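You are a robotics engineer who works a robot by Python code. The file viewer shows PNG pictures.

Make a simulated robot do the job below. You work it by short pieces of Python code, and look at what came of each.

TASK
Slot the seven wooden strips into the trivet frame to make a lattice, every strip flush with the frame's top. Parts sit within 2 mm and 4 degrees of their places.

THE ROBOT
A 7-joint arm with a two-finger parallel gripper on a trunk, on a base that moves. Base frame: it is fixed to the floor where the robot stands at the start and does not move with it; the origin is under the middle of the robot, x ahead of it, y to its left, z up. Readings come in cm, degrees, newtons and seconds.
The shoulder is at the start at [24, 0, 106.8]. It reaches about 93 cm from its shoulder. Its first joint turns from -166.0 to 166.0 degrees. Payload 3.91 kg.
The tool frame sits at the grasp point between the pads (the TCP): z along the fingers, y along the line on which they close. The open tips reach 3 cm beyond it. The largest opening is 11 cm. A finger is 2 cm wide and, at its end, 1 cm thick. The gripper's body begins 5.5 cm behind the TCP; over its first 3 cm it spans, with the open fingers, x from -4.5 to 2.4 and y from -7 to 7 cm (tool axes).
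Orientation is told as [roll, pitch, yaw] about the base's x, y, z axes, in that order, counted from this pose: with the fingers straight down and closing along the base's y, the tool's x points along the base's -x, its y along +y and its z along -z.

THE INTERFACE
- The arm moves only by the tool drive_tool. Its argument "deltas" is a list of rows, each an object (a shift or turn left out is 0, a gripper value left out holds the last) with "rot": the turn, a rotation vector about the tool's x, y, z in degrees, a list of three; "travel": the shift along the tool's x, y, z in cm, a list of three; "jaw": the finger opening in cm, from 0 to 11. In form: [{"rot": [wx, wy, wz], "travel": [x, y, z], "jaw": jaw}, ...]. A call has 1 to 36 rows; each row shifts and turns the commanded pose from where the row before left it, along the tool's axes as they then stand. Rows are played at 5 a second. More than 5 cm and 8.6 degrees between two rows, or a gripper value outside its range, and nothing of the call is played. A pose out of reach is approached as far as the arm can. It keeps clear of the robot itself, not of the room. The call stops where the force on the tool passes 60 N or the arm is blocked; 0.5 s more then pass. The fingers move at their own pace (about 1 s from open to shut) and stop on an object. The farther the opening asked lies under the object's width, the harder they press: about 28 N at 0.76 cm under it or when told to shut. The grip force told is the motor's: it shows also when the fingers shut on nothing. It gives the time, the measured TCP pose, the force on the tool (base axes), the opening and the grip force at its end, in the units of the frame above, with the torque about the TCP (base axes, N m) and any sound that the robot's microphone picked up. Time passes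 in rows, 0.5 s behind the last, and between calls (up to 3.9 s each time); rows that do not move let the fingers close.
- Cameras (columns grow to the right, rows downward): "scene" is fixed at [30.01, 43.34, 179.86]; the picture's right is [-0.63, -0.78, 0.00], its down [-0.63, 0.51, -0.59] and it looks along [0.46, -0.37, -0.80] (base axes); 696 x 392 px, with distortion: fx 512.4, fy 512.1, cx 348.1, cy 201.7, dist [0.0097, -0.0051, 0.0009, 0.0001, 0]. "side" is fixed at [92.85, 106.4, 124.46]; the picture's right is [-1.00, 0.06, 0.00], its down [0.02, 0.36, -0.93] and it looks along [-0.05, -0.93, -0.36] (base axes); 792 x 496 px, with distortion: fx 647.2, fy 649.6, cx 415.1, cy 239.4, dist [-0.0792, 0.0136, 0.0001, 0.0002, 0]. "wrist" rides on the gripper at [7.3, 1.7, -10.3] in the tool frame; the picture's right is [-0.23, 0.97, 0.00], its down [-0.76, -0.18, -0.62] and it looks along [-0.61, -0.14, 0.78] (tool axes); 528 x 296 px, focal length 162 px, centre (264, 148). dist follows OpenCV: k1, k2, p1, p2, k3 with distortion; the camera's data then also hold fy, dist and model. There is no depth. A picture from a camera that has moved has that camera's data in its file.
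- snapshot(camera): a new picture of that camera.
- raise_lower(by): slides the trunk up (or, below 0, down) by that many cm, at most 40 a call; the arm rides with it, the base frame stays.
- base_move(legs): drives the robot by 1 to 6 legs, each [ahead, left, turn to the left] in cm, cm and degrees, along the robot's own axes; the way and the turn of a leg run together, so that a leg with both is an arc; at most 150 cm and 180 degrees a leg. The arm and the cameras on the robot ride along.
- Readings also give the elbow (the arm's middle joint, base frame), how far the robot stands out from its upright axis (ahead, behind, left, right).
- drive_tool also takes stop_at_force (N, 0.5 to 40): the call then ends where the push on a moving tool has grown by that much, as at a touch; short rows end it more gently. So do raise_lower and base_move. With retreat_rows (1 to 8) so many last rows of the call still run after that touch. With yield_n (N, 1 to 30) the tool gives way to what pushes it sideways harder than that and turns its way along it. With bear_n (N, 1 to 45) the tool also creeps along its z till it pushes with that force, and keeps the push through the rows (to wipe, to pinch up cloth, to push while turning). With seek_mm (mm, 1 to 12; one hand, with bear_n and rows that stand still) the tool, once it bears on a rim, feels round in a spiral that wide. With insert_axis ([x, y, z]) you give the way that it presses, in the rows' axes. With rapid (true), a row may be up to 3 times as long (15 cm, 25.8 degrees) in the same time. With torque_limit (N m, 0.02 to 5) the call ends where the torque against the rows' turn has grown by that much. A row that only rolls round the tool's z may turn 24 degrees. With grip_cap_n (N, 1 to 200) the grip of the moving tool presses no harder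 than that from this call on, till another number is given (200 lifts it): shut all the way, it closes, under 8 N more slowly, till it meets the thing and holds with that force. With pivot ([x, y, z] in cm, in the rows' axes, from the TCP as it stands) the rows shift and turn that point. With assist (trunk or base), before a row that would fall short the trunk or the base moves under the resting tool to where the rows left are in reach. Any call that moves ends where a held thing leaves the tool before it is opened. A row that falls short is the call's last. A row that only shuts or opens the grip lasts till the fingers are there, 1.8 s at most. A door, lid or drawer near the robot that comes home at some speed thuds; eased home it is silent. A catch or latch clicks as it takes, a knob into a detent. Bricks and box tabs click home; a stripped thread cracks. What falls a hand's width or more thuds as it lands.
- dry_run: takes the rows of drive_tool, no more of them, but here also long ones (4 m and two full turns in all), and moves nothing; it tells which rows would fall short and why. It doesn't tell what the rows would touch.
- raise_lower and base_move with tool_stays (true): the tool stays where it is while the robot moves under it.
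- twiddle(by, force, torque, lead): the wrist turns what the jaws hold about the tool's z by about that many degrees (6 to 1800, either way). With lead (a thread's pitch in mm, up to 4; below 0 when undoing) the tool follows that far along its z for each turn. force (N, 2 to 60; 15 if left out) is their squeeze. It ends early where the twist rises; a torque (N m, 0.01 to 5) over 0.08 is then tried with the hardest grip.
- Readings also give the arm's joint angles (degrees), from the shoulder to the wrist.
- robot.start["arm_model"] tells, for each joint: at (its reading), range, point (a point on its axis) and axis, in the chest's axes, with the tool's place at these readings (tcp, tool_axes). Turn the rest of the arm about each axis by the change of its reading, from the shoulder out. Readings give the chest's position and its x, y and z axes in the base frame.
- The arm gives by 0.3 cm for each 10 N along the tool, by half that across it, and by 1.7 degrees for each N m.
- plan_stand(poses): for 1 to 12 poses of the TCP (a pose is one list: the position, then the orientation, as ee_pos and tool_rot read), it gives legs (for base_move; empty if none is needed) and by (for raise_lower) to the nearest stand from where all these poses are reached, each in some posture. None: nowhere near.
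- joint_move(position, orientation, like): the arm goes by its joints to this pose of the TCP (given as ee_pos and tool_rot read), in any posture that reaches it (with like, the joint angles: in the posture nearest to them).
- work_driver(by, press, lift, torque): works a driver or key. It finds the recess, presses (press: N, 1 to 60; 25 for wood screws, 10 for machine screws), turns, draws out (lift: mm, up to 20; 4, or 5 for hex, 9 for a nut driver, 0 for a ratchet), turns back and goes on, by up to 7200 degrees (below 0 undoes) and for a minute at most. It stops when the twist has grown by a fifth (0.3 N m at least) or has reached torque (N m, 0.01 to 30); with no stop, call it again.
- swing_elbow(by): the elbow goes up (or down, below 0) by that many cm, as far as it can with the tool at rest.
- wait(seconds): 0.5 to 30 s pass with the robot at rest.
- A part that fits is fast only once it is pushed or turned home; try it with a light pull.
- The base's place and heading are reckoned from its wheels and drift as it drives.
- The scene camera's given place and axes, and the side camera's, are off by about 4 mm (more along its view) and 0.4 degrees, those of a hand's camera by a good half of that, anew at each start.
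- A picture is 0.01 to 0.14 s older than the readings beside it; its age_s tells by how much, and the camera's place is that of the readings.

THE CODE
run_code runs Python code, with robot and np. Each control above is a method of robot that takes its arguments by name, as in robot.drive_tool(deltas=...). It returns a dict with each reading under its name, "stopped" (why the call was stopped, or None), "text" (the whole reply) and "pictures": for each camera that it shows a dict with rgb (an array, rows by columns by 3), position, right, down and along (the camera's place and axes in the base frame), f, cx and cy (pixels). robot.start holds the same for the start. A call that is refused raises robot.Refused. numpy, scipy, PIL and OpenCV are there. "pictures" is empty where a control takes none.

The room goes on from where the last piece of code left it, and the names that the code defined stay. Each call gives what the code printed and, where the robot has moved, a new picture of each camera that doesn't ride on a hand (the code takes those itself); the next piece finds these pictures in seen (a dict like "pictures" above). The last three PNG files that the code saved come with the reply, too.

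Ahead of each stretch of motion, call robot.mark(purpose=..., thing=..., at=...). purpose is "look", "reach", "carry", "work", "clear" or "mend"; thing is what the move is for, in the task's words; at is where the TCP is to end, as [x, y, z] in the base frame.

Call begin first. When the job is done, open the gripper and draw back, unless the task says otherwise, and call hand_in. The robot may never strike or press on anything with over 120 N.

Request:
begin()

```text
The code runs in /workdir/runs/start0.
t: 0.0
ee_pos: [45.16, -35.95, 105.68]
tool_rot: [-0.1, 0.0, -0.1]
force: [0.5, -0.3, 0.4]
moment: [0.03, -0.02, 0.0]
width: 10.99
gripper_force: 0.0
joint angles: [117.3, 101.4, -67.4, 112.2, 109.8, -105.9, 0.1]
elbow: [10.64, -32.62, 115.28]
trunk travel left (down, up): [-58.3, 9.9]
robot x, y, heading: [0.18, -0.19, 0.1]
stands out: [49.6, 34.0, 34.0, 42.9]
chest position: [13.89, 0.02, 106.77]
chest axes: [[1.0, 0.0, 0.0], [0.0, 1.0, 0.0], [0.0, 0.0, 1.0]]
at 0 s; pictures: scene, side
```

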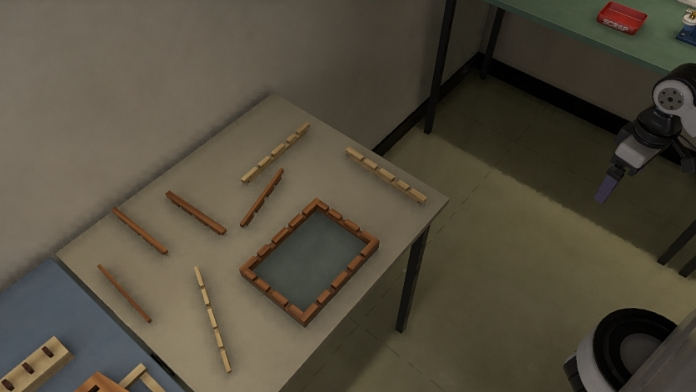

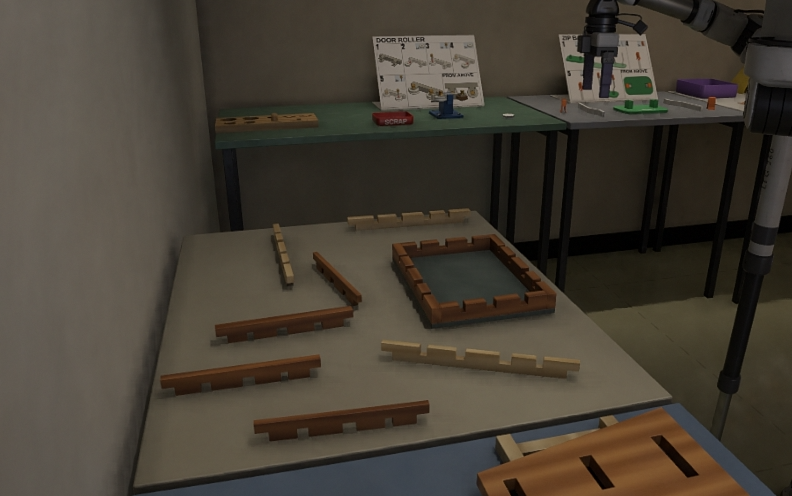

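```python
import numpy as np, cv2
from PIL import Image
print(robot.start.keys())
print(robot.start['text'])
print(robot.start['arm_model'])
for k,v in robot.start['pictures'].items():
    print(k,{a:b for a,b in v.items() if a!='rgb'})
sc=robot.start['pictures']['scene']; sd=robot.start['pictures']['side']
def crop(p,x0,y0,x1,y1,s,name,gain=1.6):
    im=p['rgb'] if isinstance(p,dict) else p
    c=im[y0:y1,x0:x1].astype(np.float32)*gain
    c=cv2.resize(c,None,fx=s,fy=s,interpolation=cv2.INTER_CUBIC)
    Image.fromarray(np.clip(c,0,255).astype(np.uint8)).save(name)
crop(sc,50,90,460,392,3.5,'a.png')
crop(sd,130,190,690,470,2.8,'b.png')
w=robot.snapshot(camera='wrist'); print(w.keys()); print(w.get('text'))
wp=w['pictures']['wrist']; print({a:b for a,b in wp.items() if a!='rgb'})
crop(wp,0,0,528,296,2,'c.png',1.2)
```

```text
dict_keys(['stopped', 'text', 't', 'ee_pos', 'tool_rot', 'force', 'moment', 'width', 'gripper_force', 'joint angles', 'elbow', 'trunk travel left (down, up)', 'robot x, y, heading', 'stands out', 'chest position', 'chest axes', 'pictures', 'arm_model'])
t: 0.0
ee_pos: [45.16, -35.95, 105.68]
tool_rot: [-0.1, 0.0, -0.1]
force: [0.5, -0.3, 0.4]
moment: [0.03, -0.02, 0.0]
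width: 10.99
gripper_force: 0.0
joint angles: [117.3, 101.4, -67.4, 112.2, 109.8, -105.9, 0.1]
elbow: [10.64, -32.62, 115.28]
trunk travel left (down, up): [-58.3, 9.9]
robot x, y, heading: [0.18, -0.19, 0.1]
stands out: [49.6, 34.0, 34.0, 42.9]
chest position: [13.89, 0.02, 106.77]
chest axes: [[1.0, 0.0, 0.0], [0.0, 1.0, 0.0], [0.0, 0.0, 1.0]]
{'at': [117.28, 101.39, -67.4, 112.24, 109.8, -105.9, 0.1], 'range': [[-164.0, 164.0], [-66.0, 124.0], [-147.0, 147.0], [2.0, 147.0], [-164.0, 164.0], [-115.0, 115.0], [-172.0, 172.0]], 'point': [[10.0, 0.0, 10.0], [10.0, 0.0, 0.0], [5.15, -9.41, 2.13], [-3.16, -32.62, 8.44], [7.6, -35.93, 12.74], [31.14, -35.92, 19.45], [31.14, -35.92, 12.45]], 'axis': [[0.0, 0.0, -1.0], [-0.8888, 0.4583, 0.0], [-0.4493, -0.8713, 0.1976], [-0.258, 0.3382, 0.905], [0.9618, 0.0006, 0.2739], [0.0007, -1.0, -0.0003], [-0.0001, 0.0003, -1.0]], 'slides': [False, False, False, False, False, False, False], 'tcp': [31.14, -35.91, -1.05], 'tool_axes': [[-1.0, 0.001, 0.0001], [0.001, 1.0, 0.0003], [-0.0001, 0.0003, -1.0]]}
scene {'position': array([ 30.01,  43.34, 179.86]), 'right': array([-0.6295, -0.777 ,  0.    ]), 'down': array([-0.6251,  0.5064, -0.594 ]), 'along': array([ 0.4615, -0.3739, -0.8045]), 'f': 512.4, 'cx': 348.1, 'cy': 201.7, 'fy': 512.1, 'dist': array([ 0.0097, -0.0051,  0.0009,  0.0001,  0.    ]), 'model': 'radial', 'age_s': 0.075}
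wrist {'position': array([ 37.92, -34.29, 116.16]), 'right': array([2.273e-01, 9.738e-01, 4.000e-04]), 'down': array([ 0.7627, -0.1783,  0.6217]), 'along': array([ 0.6055, -0.141 , -0.7833]), 'f': 161.7, 'cx': 264.0, 'cy': 148.0, 'age_s': 0.022}
side {'position': array([ 92.85, 106.4 , 124.46]), 'right': array([-0.9984,  0.0564,  0.    ]), 'down': array([ 0.0204,  0.3614, -0.9322]), 'along': array([-0.0525, -0.9307, -0.362 ]), 'f': 647.2, 'cx': 415.1, 'cy': 239.4, 'fy': 649.6, 'dist': array([-0.0792,  0.0136,  0.0001,  0.0002,  0.    ]), 'model': 'radial', 'age_s': 0.1}
dict_keys(['stopped', 'text', 'taken', 'pictures'])
taken
{'position': array([ 37.92, -34.29, 116.16]), 'right': array([2.273e-01, 9.738e-01, 4.000e-04]), 'down': array([ 0.7627, -0.1783,  0.6217]), 'along': array([ 0.6055, -0.141 , -0.7833]), 'f': 161.7, 'cx': 264.0, 'cy': 148.0, 'age_s': 0.022}
at 0 s; pictures: a.png, b.png, c.png
```

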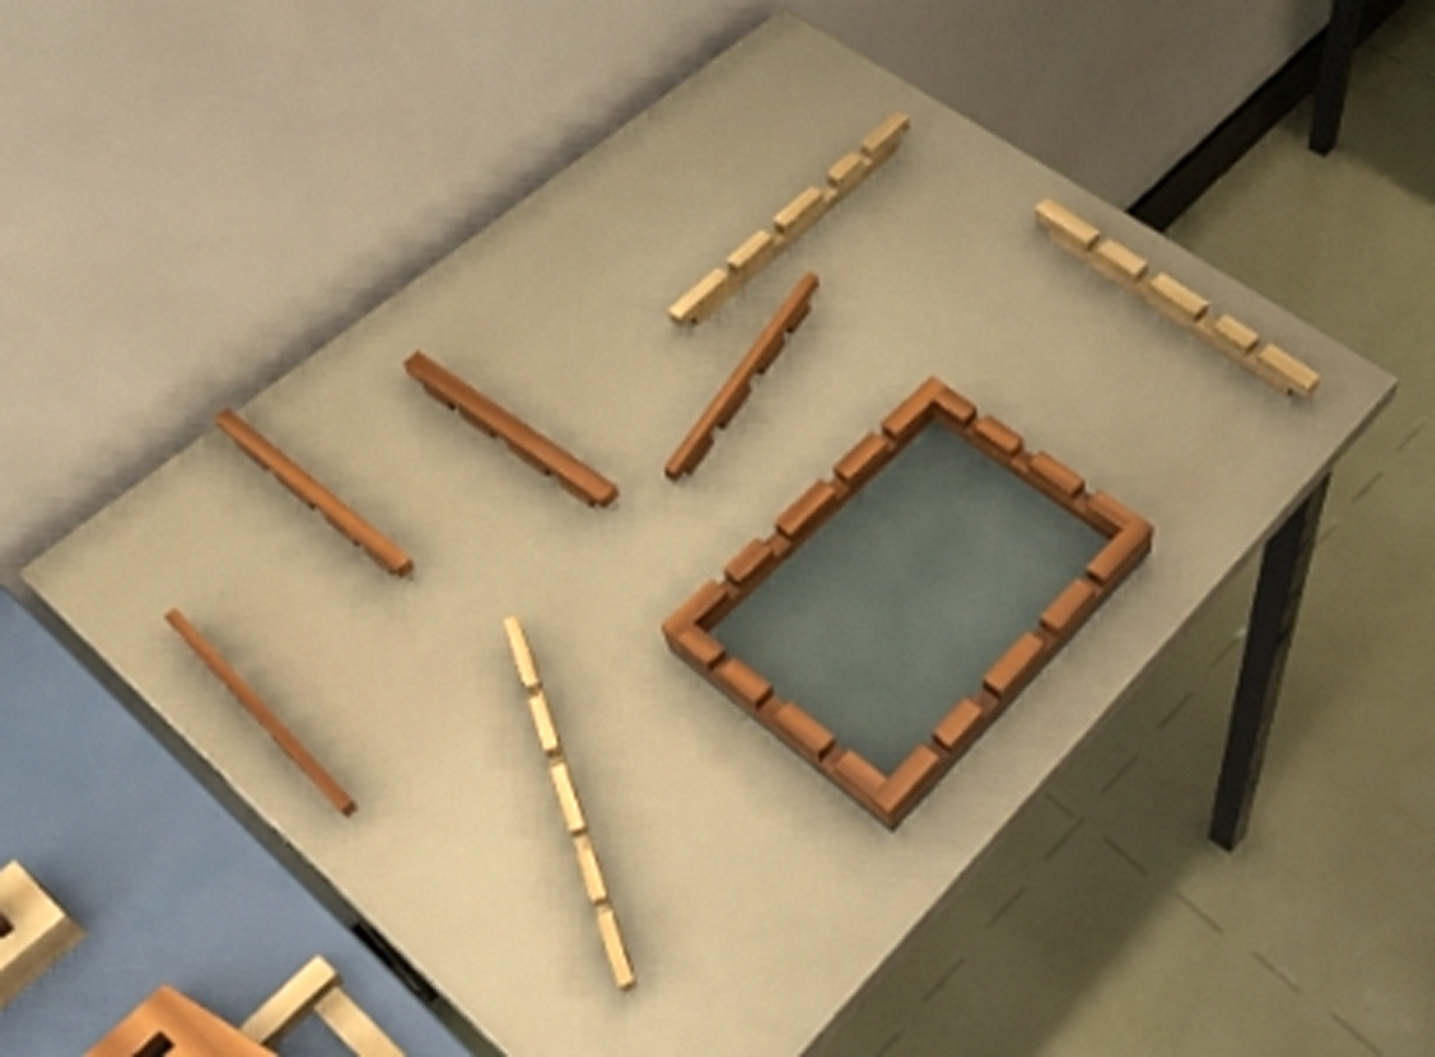

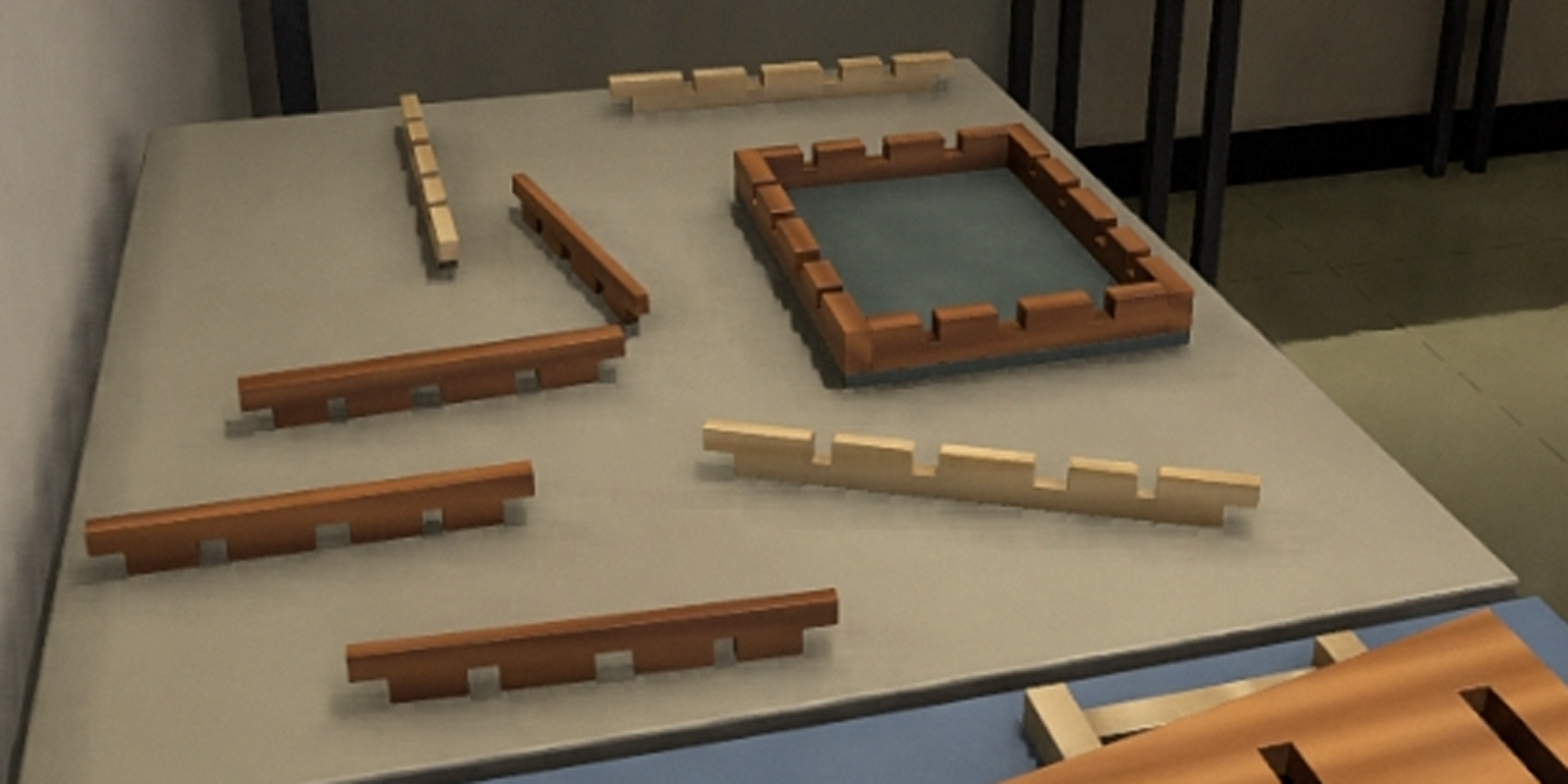

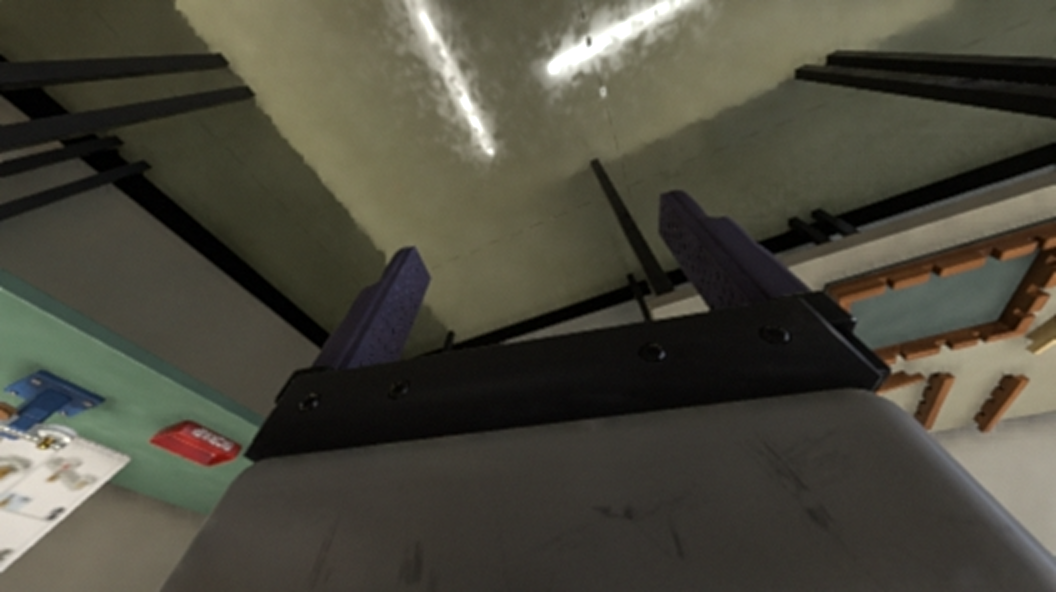

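```python
def avg(cam,n=8):
    ims=[];
    for i in range(n):
        p=robot.snapshot(camera=cam)['pictures'][cam]; ims.append(p['rgb'].astype(np.float32))
    q=dict(p); q['rgb']=np.mean(ims,0); q['sd']=float(np.std(ims,0).mean()); return q
SC=avg('scene',12); SD=avg('side',12); print(SC['sd'],SD['sd'])
crop(SC,230,190,390,335,8,'a.png',1.9)
crop(SD,380,225,570,335,8,'b.png',2.2)
import os, time; print(os.cpu_count())
```

```text
0.7155029773712158 0.715114951133728
2
at 0 s; pictures: a.png, b.png
```

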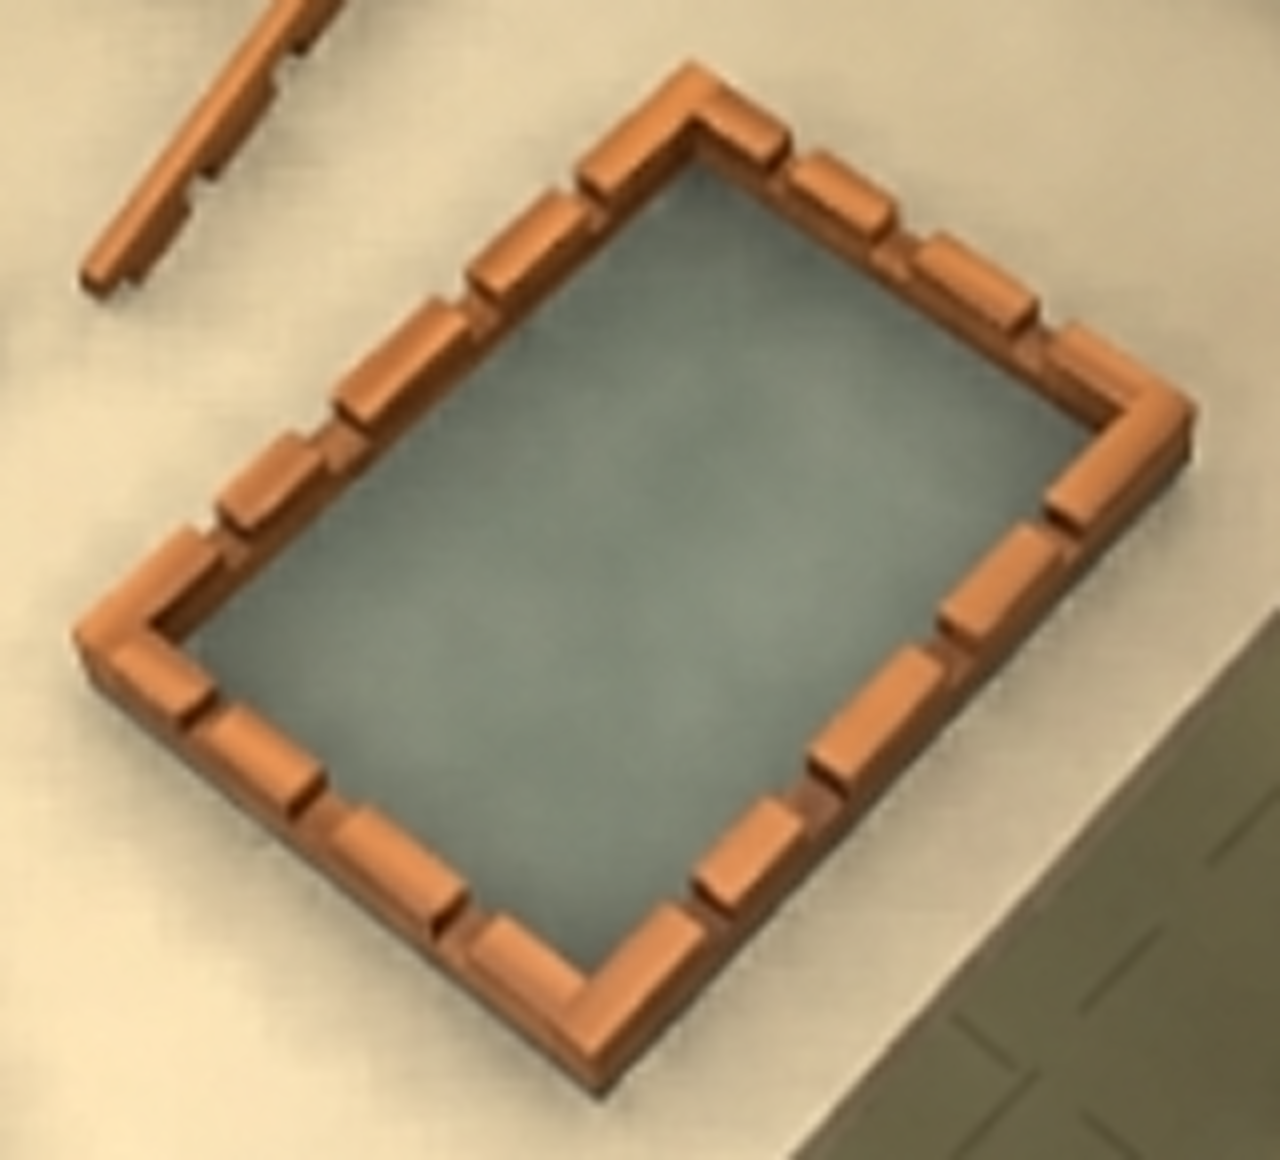

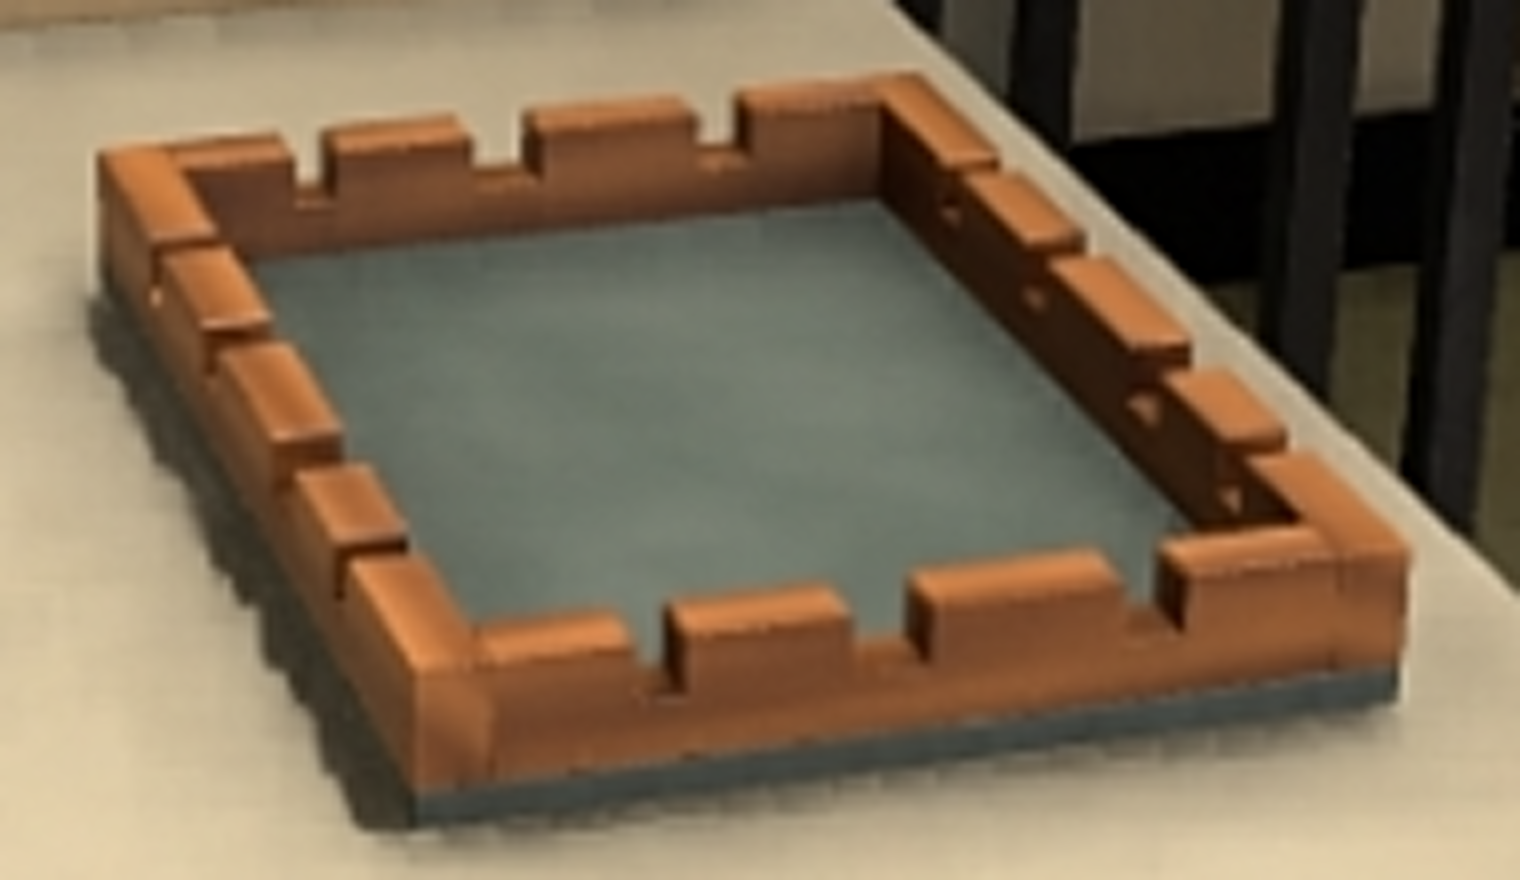

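```python
crop(SD,150,300,440,450,5.4,'a.png',2.2)
crop(SD,370,330,590,390,7,'b.png',2.2)
crop(SD,260,200,480,315,7,'c.png',2.2)
```

```text
at 0 s; pictures: a.png, b.png, c.png
```

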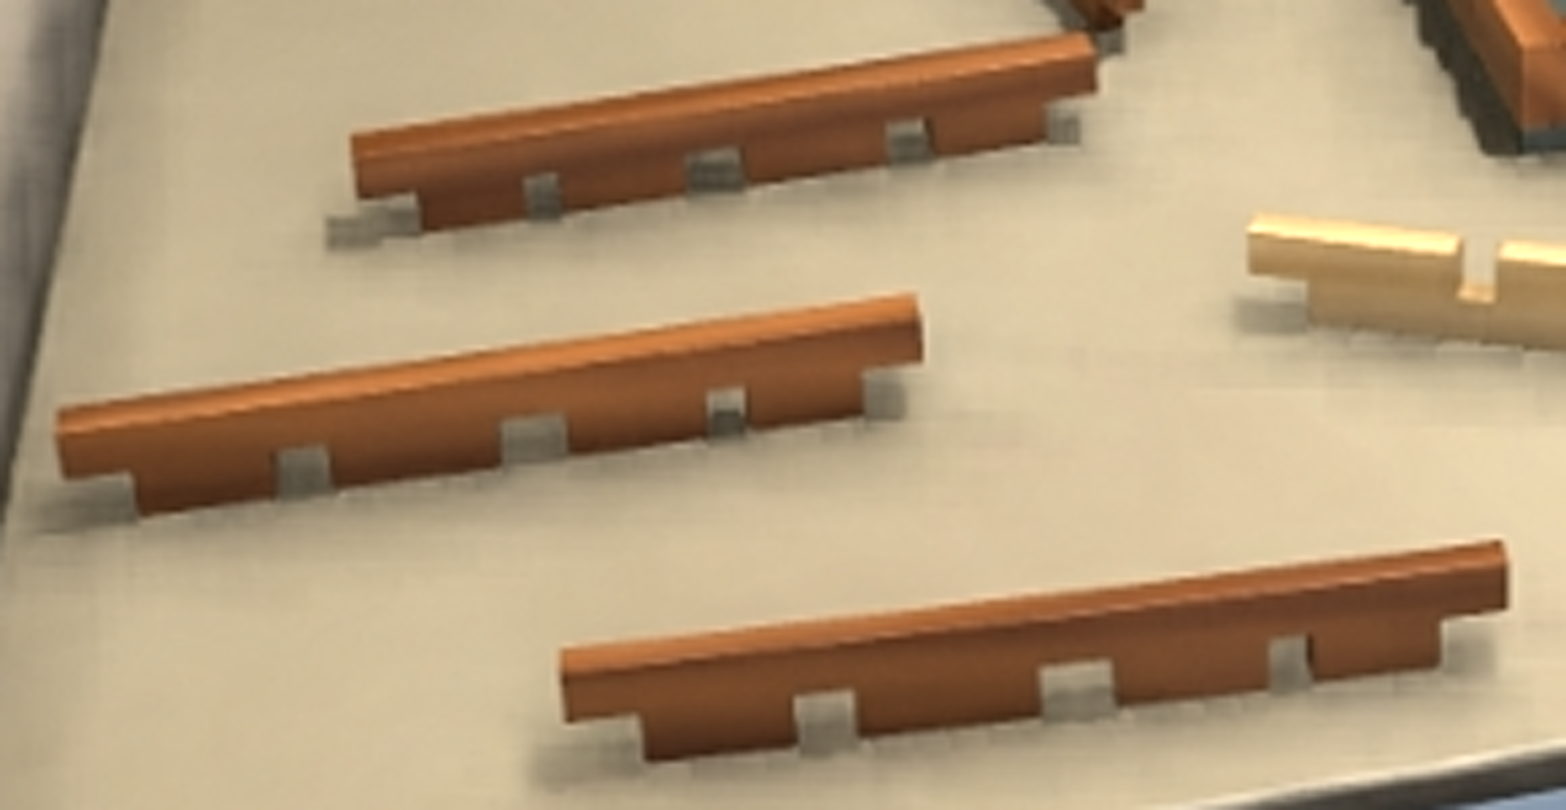

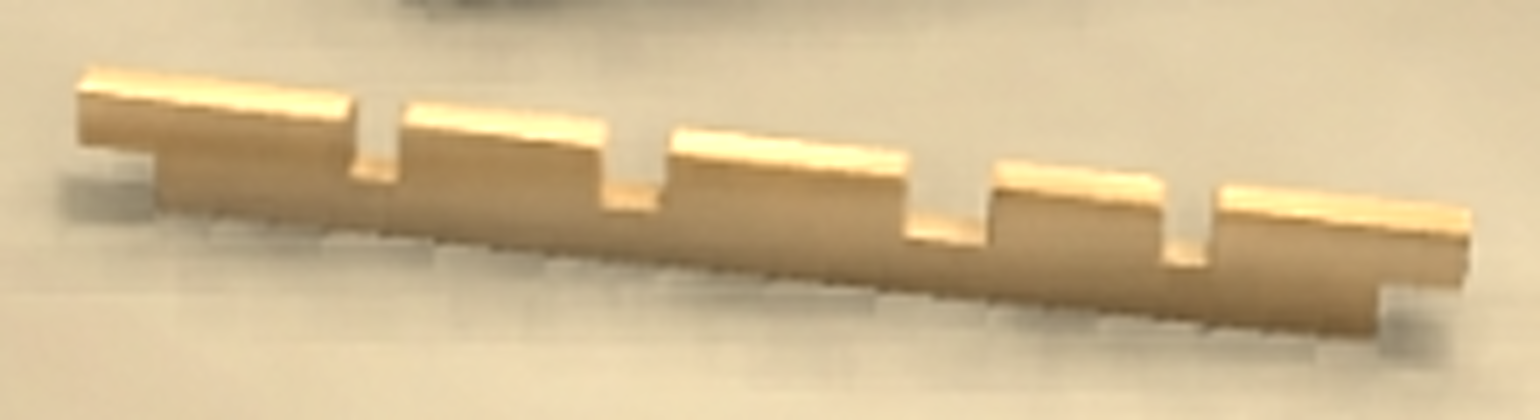

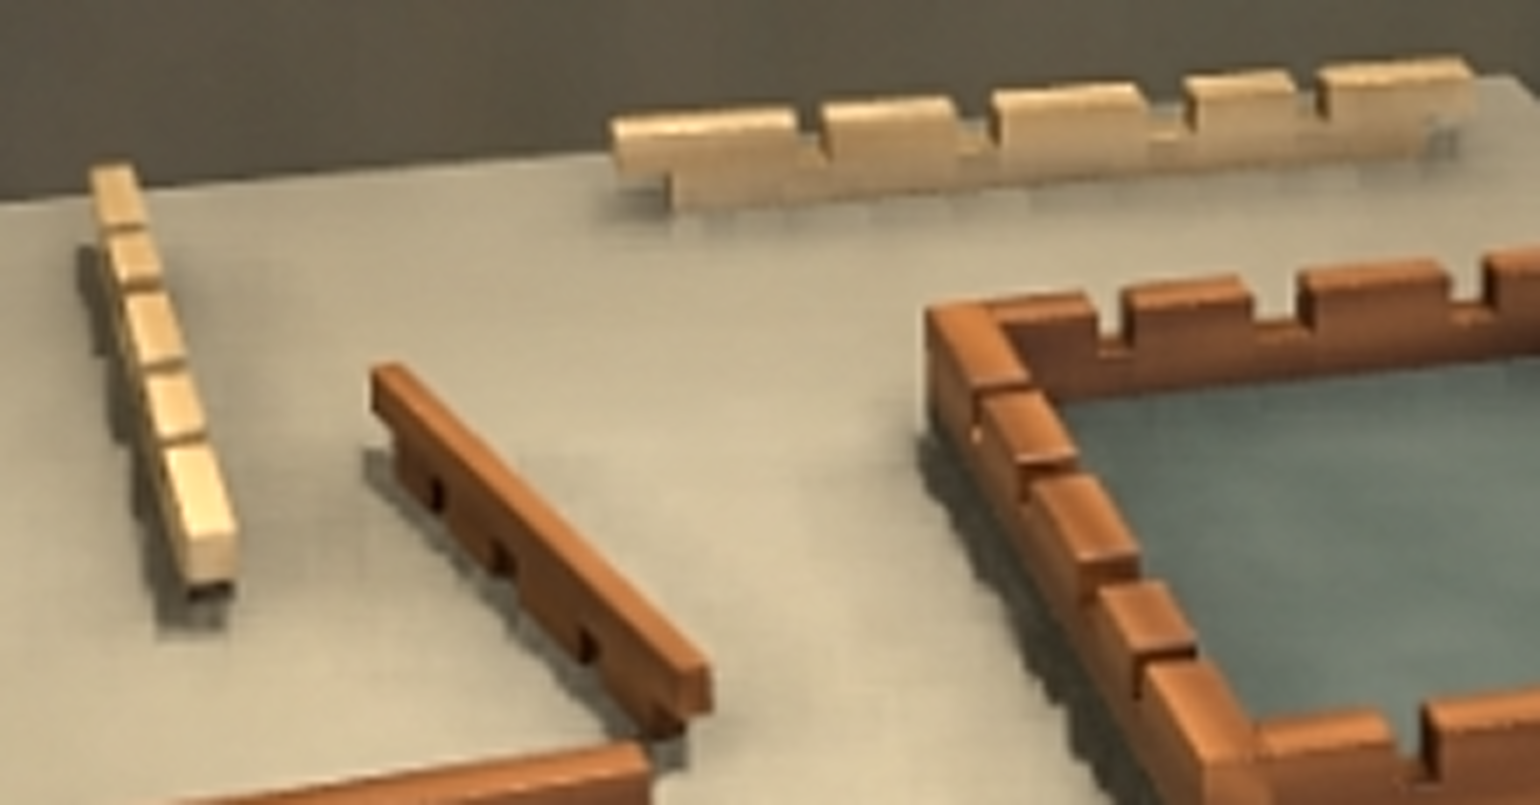

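```python
crop(SC,230,115,435,235,7,'a.png',1.7)
crop(SC,90,180,240,330,7,'b.png',1.7)
crop(SC,170,255,260,385,8,'c.png',1.5)
```

```text
at 0 s; pictures: a.png, b.png, c.png
```

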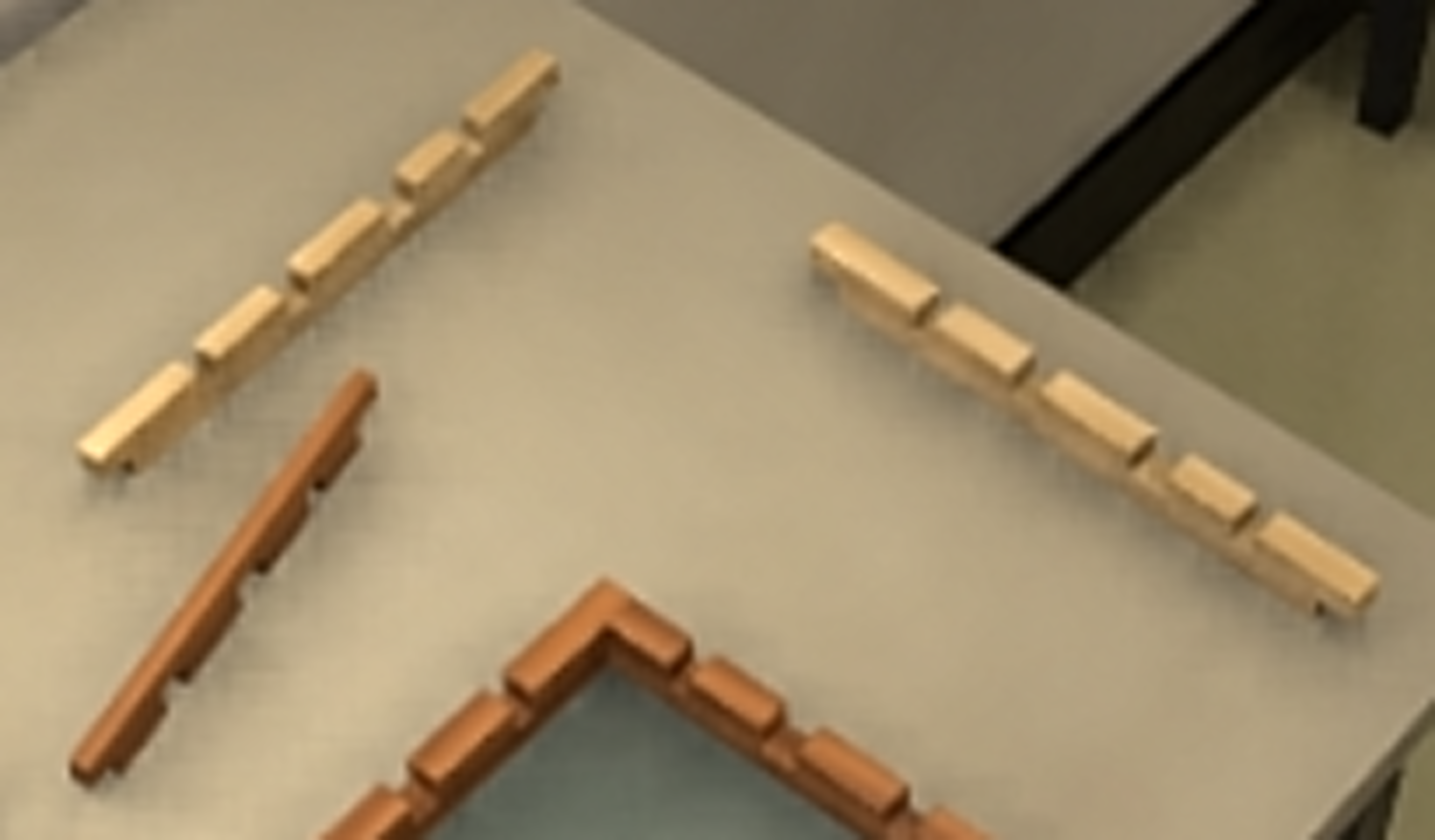

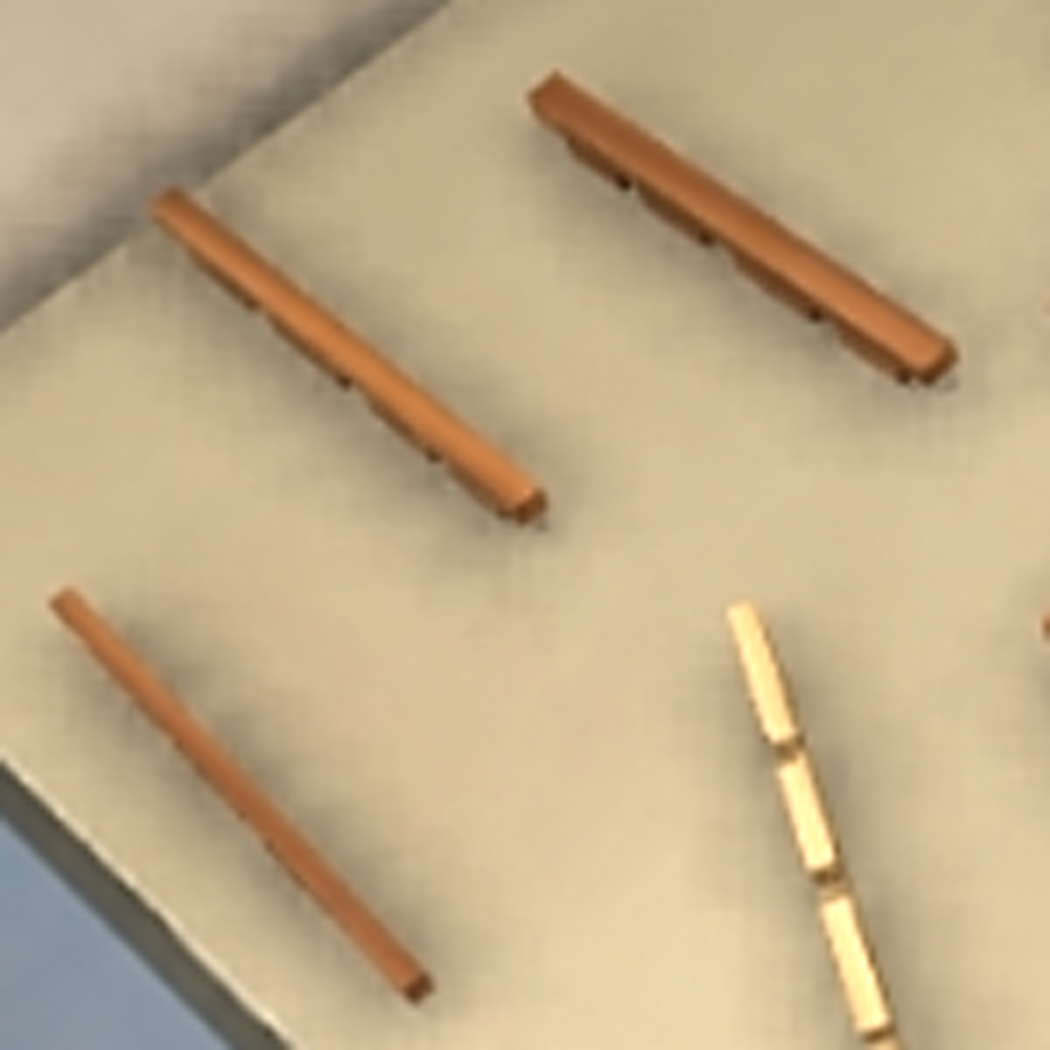

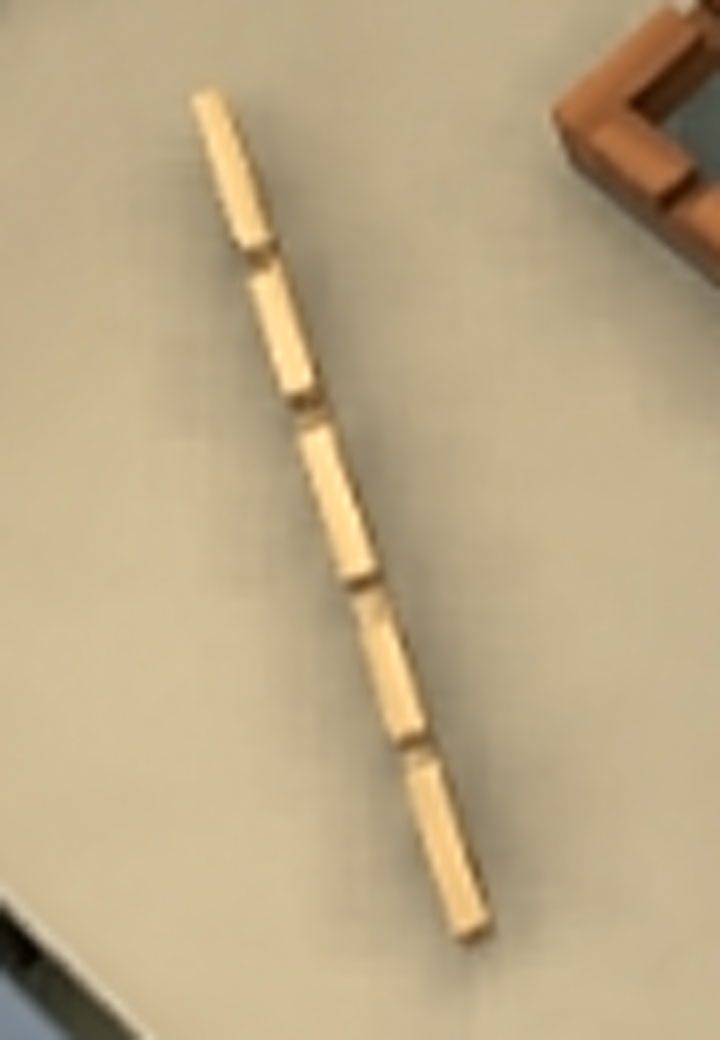

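```python
from scipy.spatial.transform import Rotation as Rot
from scipy.optimize import least_squares
np.set_printoptions(precision=3,suppress=True,linewidth=160)
def camR(p):
    R=np.array([p['right'],p['down'],p['along']],float)
    U,S,Vt=np.linalg.svd(R); return U@Vt
def proj(p,P):
    P=np.atleast_2d(P); X=(P-np.array(p['position']))@camR(p).T
    x=X[:,0]/X[:,2]; y=X[:,1]/X[:,2]
    if 'dist' in p:
        k1,k2,p1,p2,k3=p['dist']; r2=x*x+y*y; rad=1+k1*r2+k2*r2*r2+k3*r2**3
        x,y=x*rad+2*p1*x*y+p2*(r2+2*x*x), y*rad+p1*(r2+2*y*y)+2*p2*x*y
    return np.stack([p['cx']+p['f']*x,p['cy']+p.get('fy',p['f'])*y],1)
def ray(p,uv):
    uv=np.atleast_2d(np.array(uv,float))
    K=np.array([[p['f'],0,p['cx']],[0,p.get('fy',p['f']),p['cy']],[0,0,1]])
    n=cv2.undistortPoints(uv[:,None,:],K,np.array(p.get('dist',np.zeros(5)),float))[:,0]
    d=np.c_[n,np.ones(len(n))]@camR(p); return d/np.linalg.norm(d,axis=1,keepdims=True)
def onz(p,uv,z):
    d=ray(p,uv); o=np.array(p['position']); return o+d*((z-o[2])/d[:,2])[:,None]
def tri(obs):
    A=np.zeros((3,3)); b=np.zeros(3)
    for p,uv in obs:
        d=ray(p,uv)[0]; M=np.eye(3)-np.outer(d,d); A+=M; b+=M@p['position']
    P=np.linalg.solve(A,b); return P,[proj(p,P)[0]-uv for p,uv in obs]
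def cc(x0,y0,s): return lambda X,Y: np.array([x0+X/s,y0+Y/s])
a=cc(230,190,8); b=cc(380,225,8)
FC=[]
for A,B in [((692,60),(97,151)),((1197,405),(917,72)),((594,1057),(1410,549)),((73,630),(416,672))]:
    P,e=tri([(SC,a(*A)),(SD,b(*B))]); print(P,e); FC.append(P)
FC=np.array(FC); print(np.linalg.norm(FC-np.roll(FC,1,0),axis=1))
a=cc(50,90,3.5); b=cc(130,190,2.8)
for A,B in [((782,12),(150,130)),((1397,380),(965,58)),((22,573),(15,820))]:
    print(tri([(SC,a(*A)),(SD,b(*B))]))
a1=cc(230,115,7);a2=cc(90,180,7);a3=cc(170,255,8)
b1=cc(150,300,5.4);b2=cc(370,330,7);b3=cc(260,200,7)
ends={'L1':[(a3(207,92),b2(85,78)),(a3(470,925),b2(1470,220))],
'L2':[(a1(823,232),b3(613,125)),(a1(1366,588),b3(1467,65))],
'L3':[(a1(87,452),b3(211,532)),(a1(548,57),b3(111,167))],
'S1':[(a2(62,595),b1(561,662)),(a2(413,983),b1(1503,551))],
'S2':[(a2(163,196),b1(58,422)),(a2(526,498),b1(917,305))],
'S3':[(a2(541,85),b1(354,148)),(a2(933,355),b1(1091,45))],
'S4':[(a1(82,763),b3(692,665)),(a1(366,373),b3(385,366))]}
E={}
for k,v in ends.items():
    Ps=[tri([(SC,A),(SD,B)]) for A,B in v]; E[k]=np.array([p[0] for p in Ps])
    d=E[k][1]-E[k][0]
    print(k,E[k].ravel(),np.linalg.norm(d),np.degrees(np.arctan2(d[1],d[0])),[np.ravel(p[1]) for p in Ps])
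```

```text
[90.909  3.586 83.681] [array([-0.11 , -0.357]), array([0.402, 0.321])]
[72.593 -0.095 83.692] [array([-0.109, -0.448]), array([0.468, 0.331])]
[67.732 24.037 83.558] [array([-0.095, -0.679]), array([0.801, 0.495])]
[86.067 27.774 83.643] [array([-0.042, -0.188]), array([0.242, 0.178])]
[24.668 18.682 24.617 18.712]
(array([130.602, -10.587,  80.433]), [array([-0.225, -0.487]), array([0.595, 0.527])])
(array([ 72.698, -22.743,  80.295]), [array([-0.281, -1.01 ]), array([0.967, 0.713])])
(array([116.893,  56.926,  80.701]), [array([-0.227, -0.562]), array([1.113, 0.864])])
L1 [92.934 34.557 82.769 69.151 40.718 82.699] 24.568541840851513 165.47733999881382 [array([-0.069, -0.279,  0.39 ,  0.295]), array([-0.017, -0.381,  0.508,  0.3  ])]
L2 [ 99.124 -12.411  82.882  74.874 -16.403  82.896] 24.576949124308335 -170.65121564399217 [array([-0.213, -0.61 ,  0.65 ,  0.55 ]), array([-0.075, -0.273,  0.266,  0.199])]
L3 [107.079  13.977  82.835 112.637  -9.928  82.851] 24.54243510468547 -76.91056896080035 [array([-0.042, -0.111,  0.142,  0.119]), array([-0.185, -0.463,  0.524,  0.461])]
S1 [106.397  50.582  82.793  88.007  47.878  82.74 ] 18.587773835319748 -171.63816647747524 [array([-0.068, -0.216,  0.37 ,  0.291]), array([-0.088, -0.628,  0.954,  0.68 ])]
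S2 [118.714  41.867  82.828 100.555  37.911  82.813] 18.58556750547817 -167.70954746174797 [array([-0.011, -0.024,  0.041,  0.033]), array([-0.071, -0.237,  0.352,  0.277])]
S3 [115.04   29.947  82.827  97.109  25.261  82.794] 18.532864690502965 -165.35460723312448 [array([-0.009, -0.02 ,  0.031,  0.025]), array([ 0.007,  0.022, -0.029, -0.023])]
S4 [ 96.203  21.006  82.7   104.033   4.364  82.767] 18.391700426938673 -64.80047693106891 [array([-0.09 , -0.294,  0.377,  0.298]), array([-0.089, -0.243,  0.29 ,  0.244])]
at 0 s; pictures: none, as the robot has not moved
```

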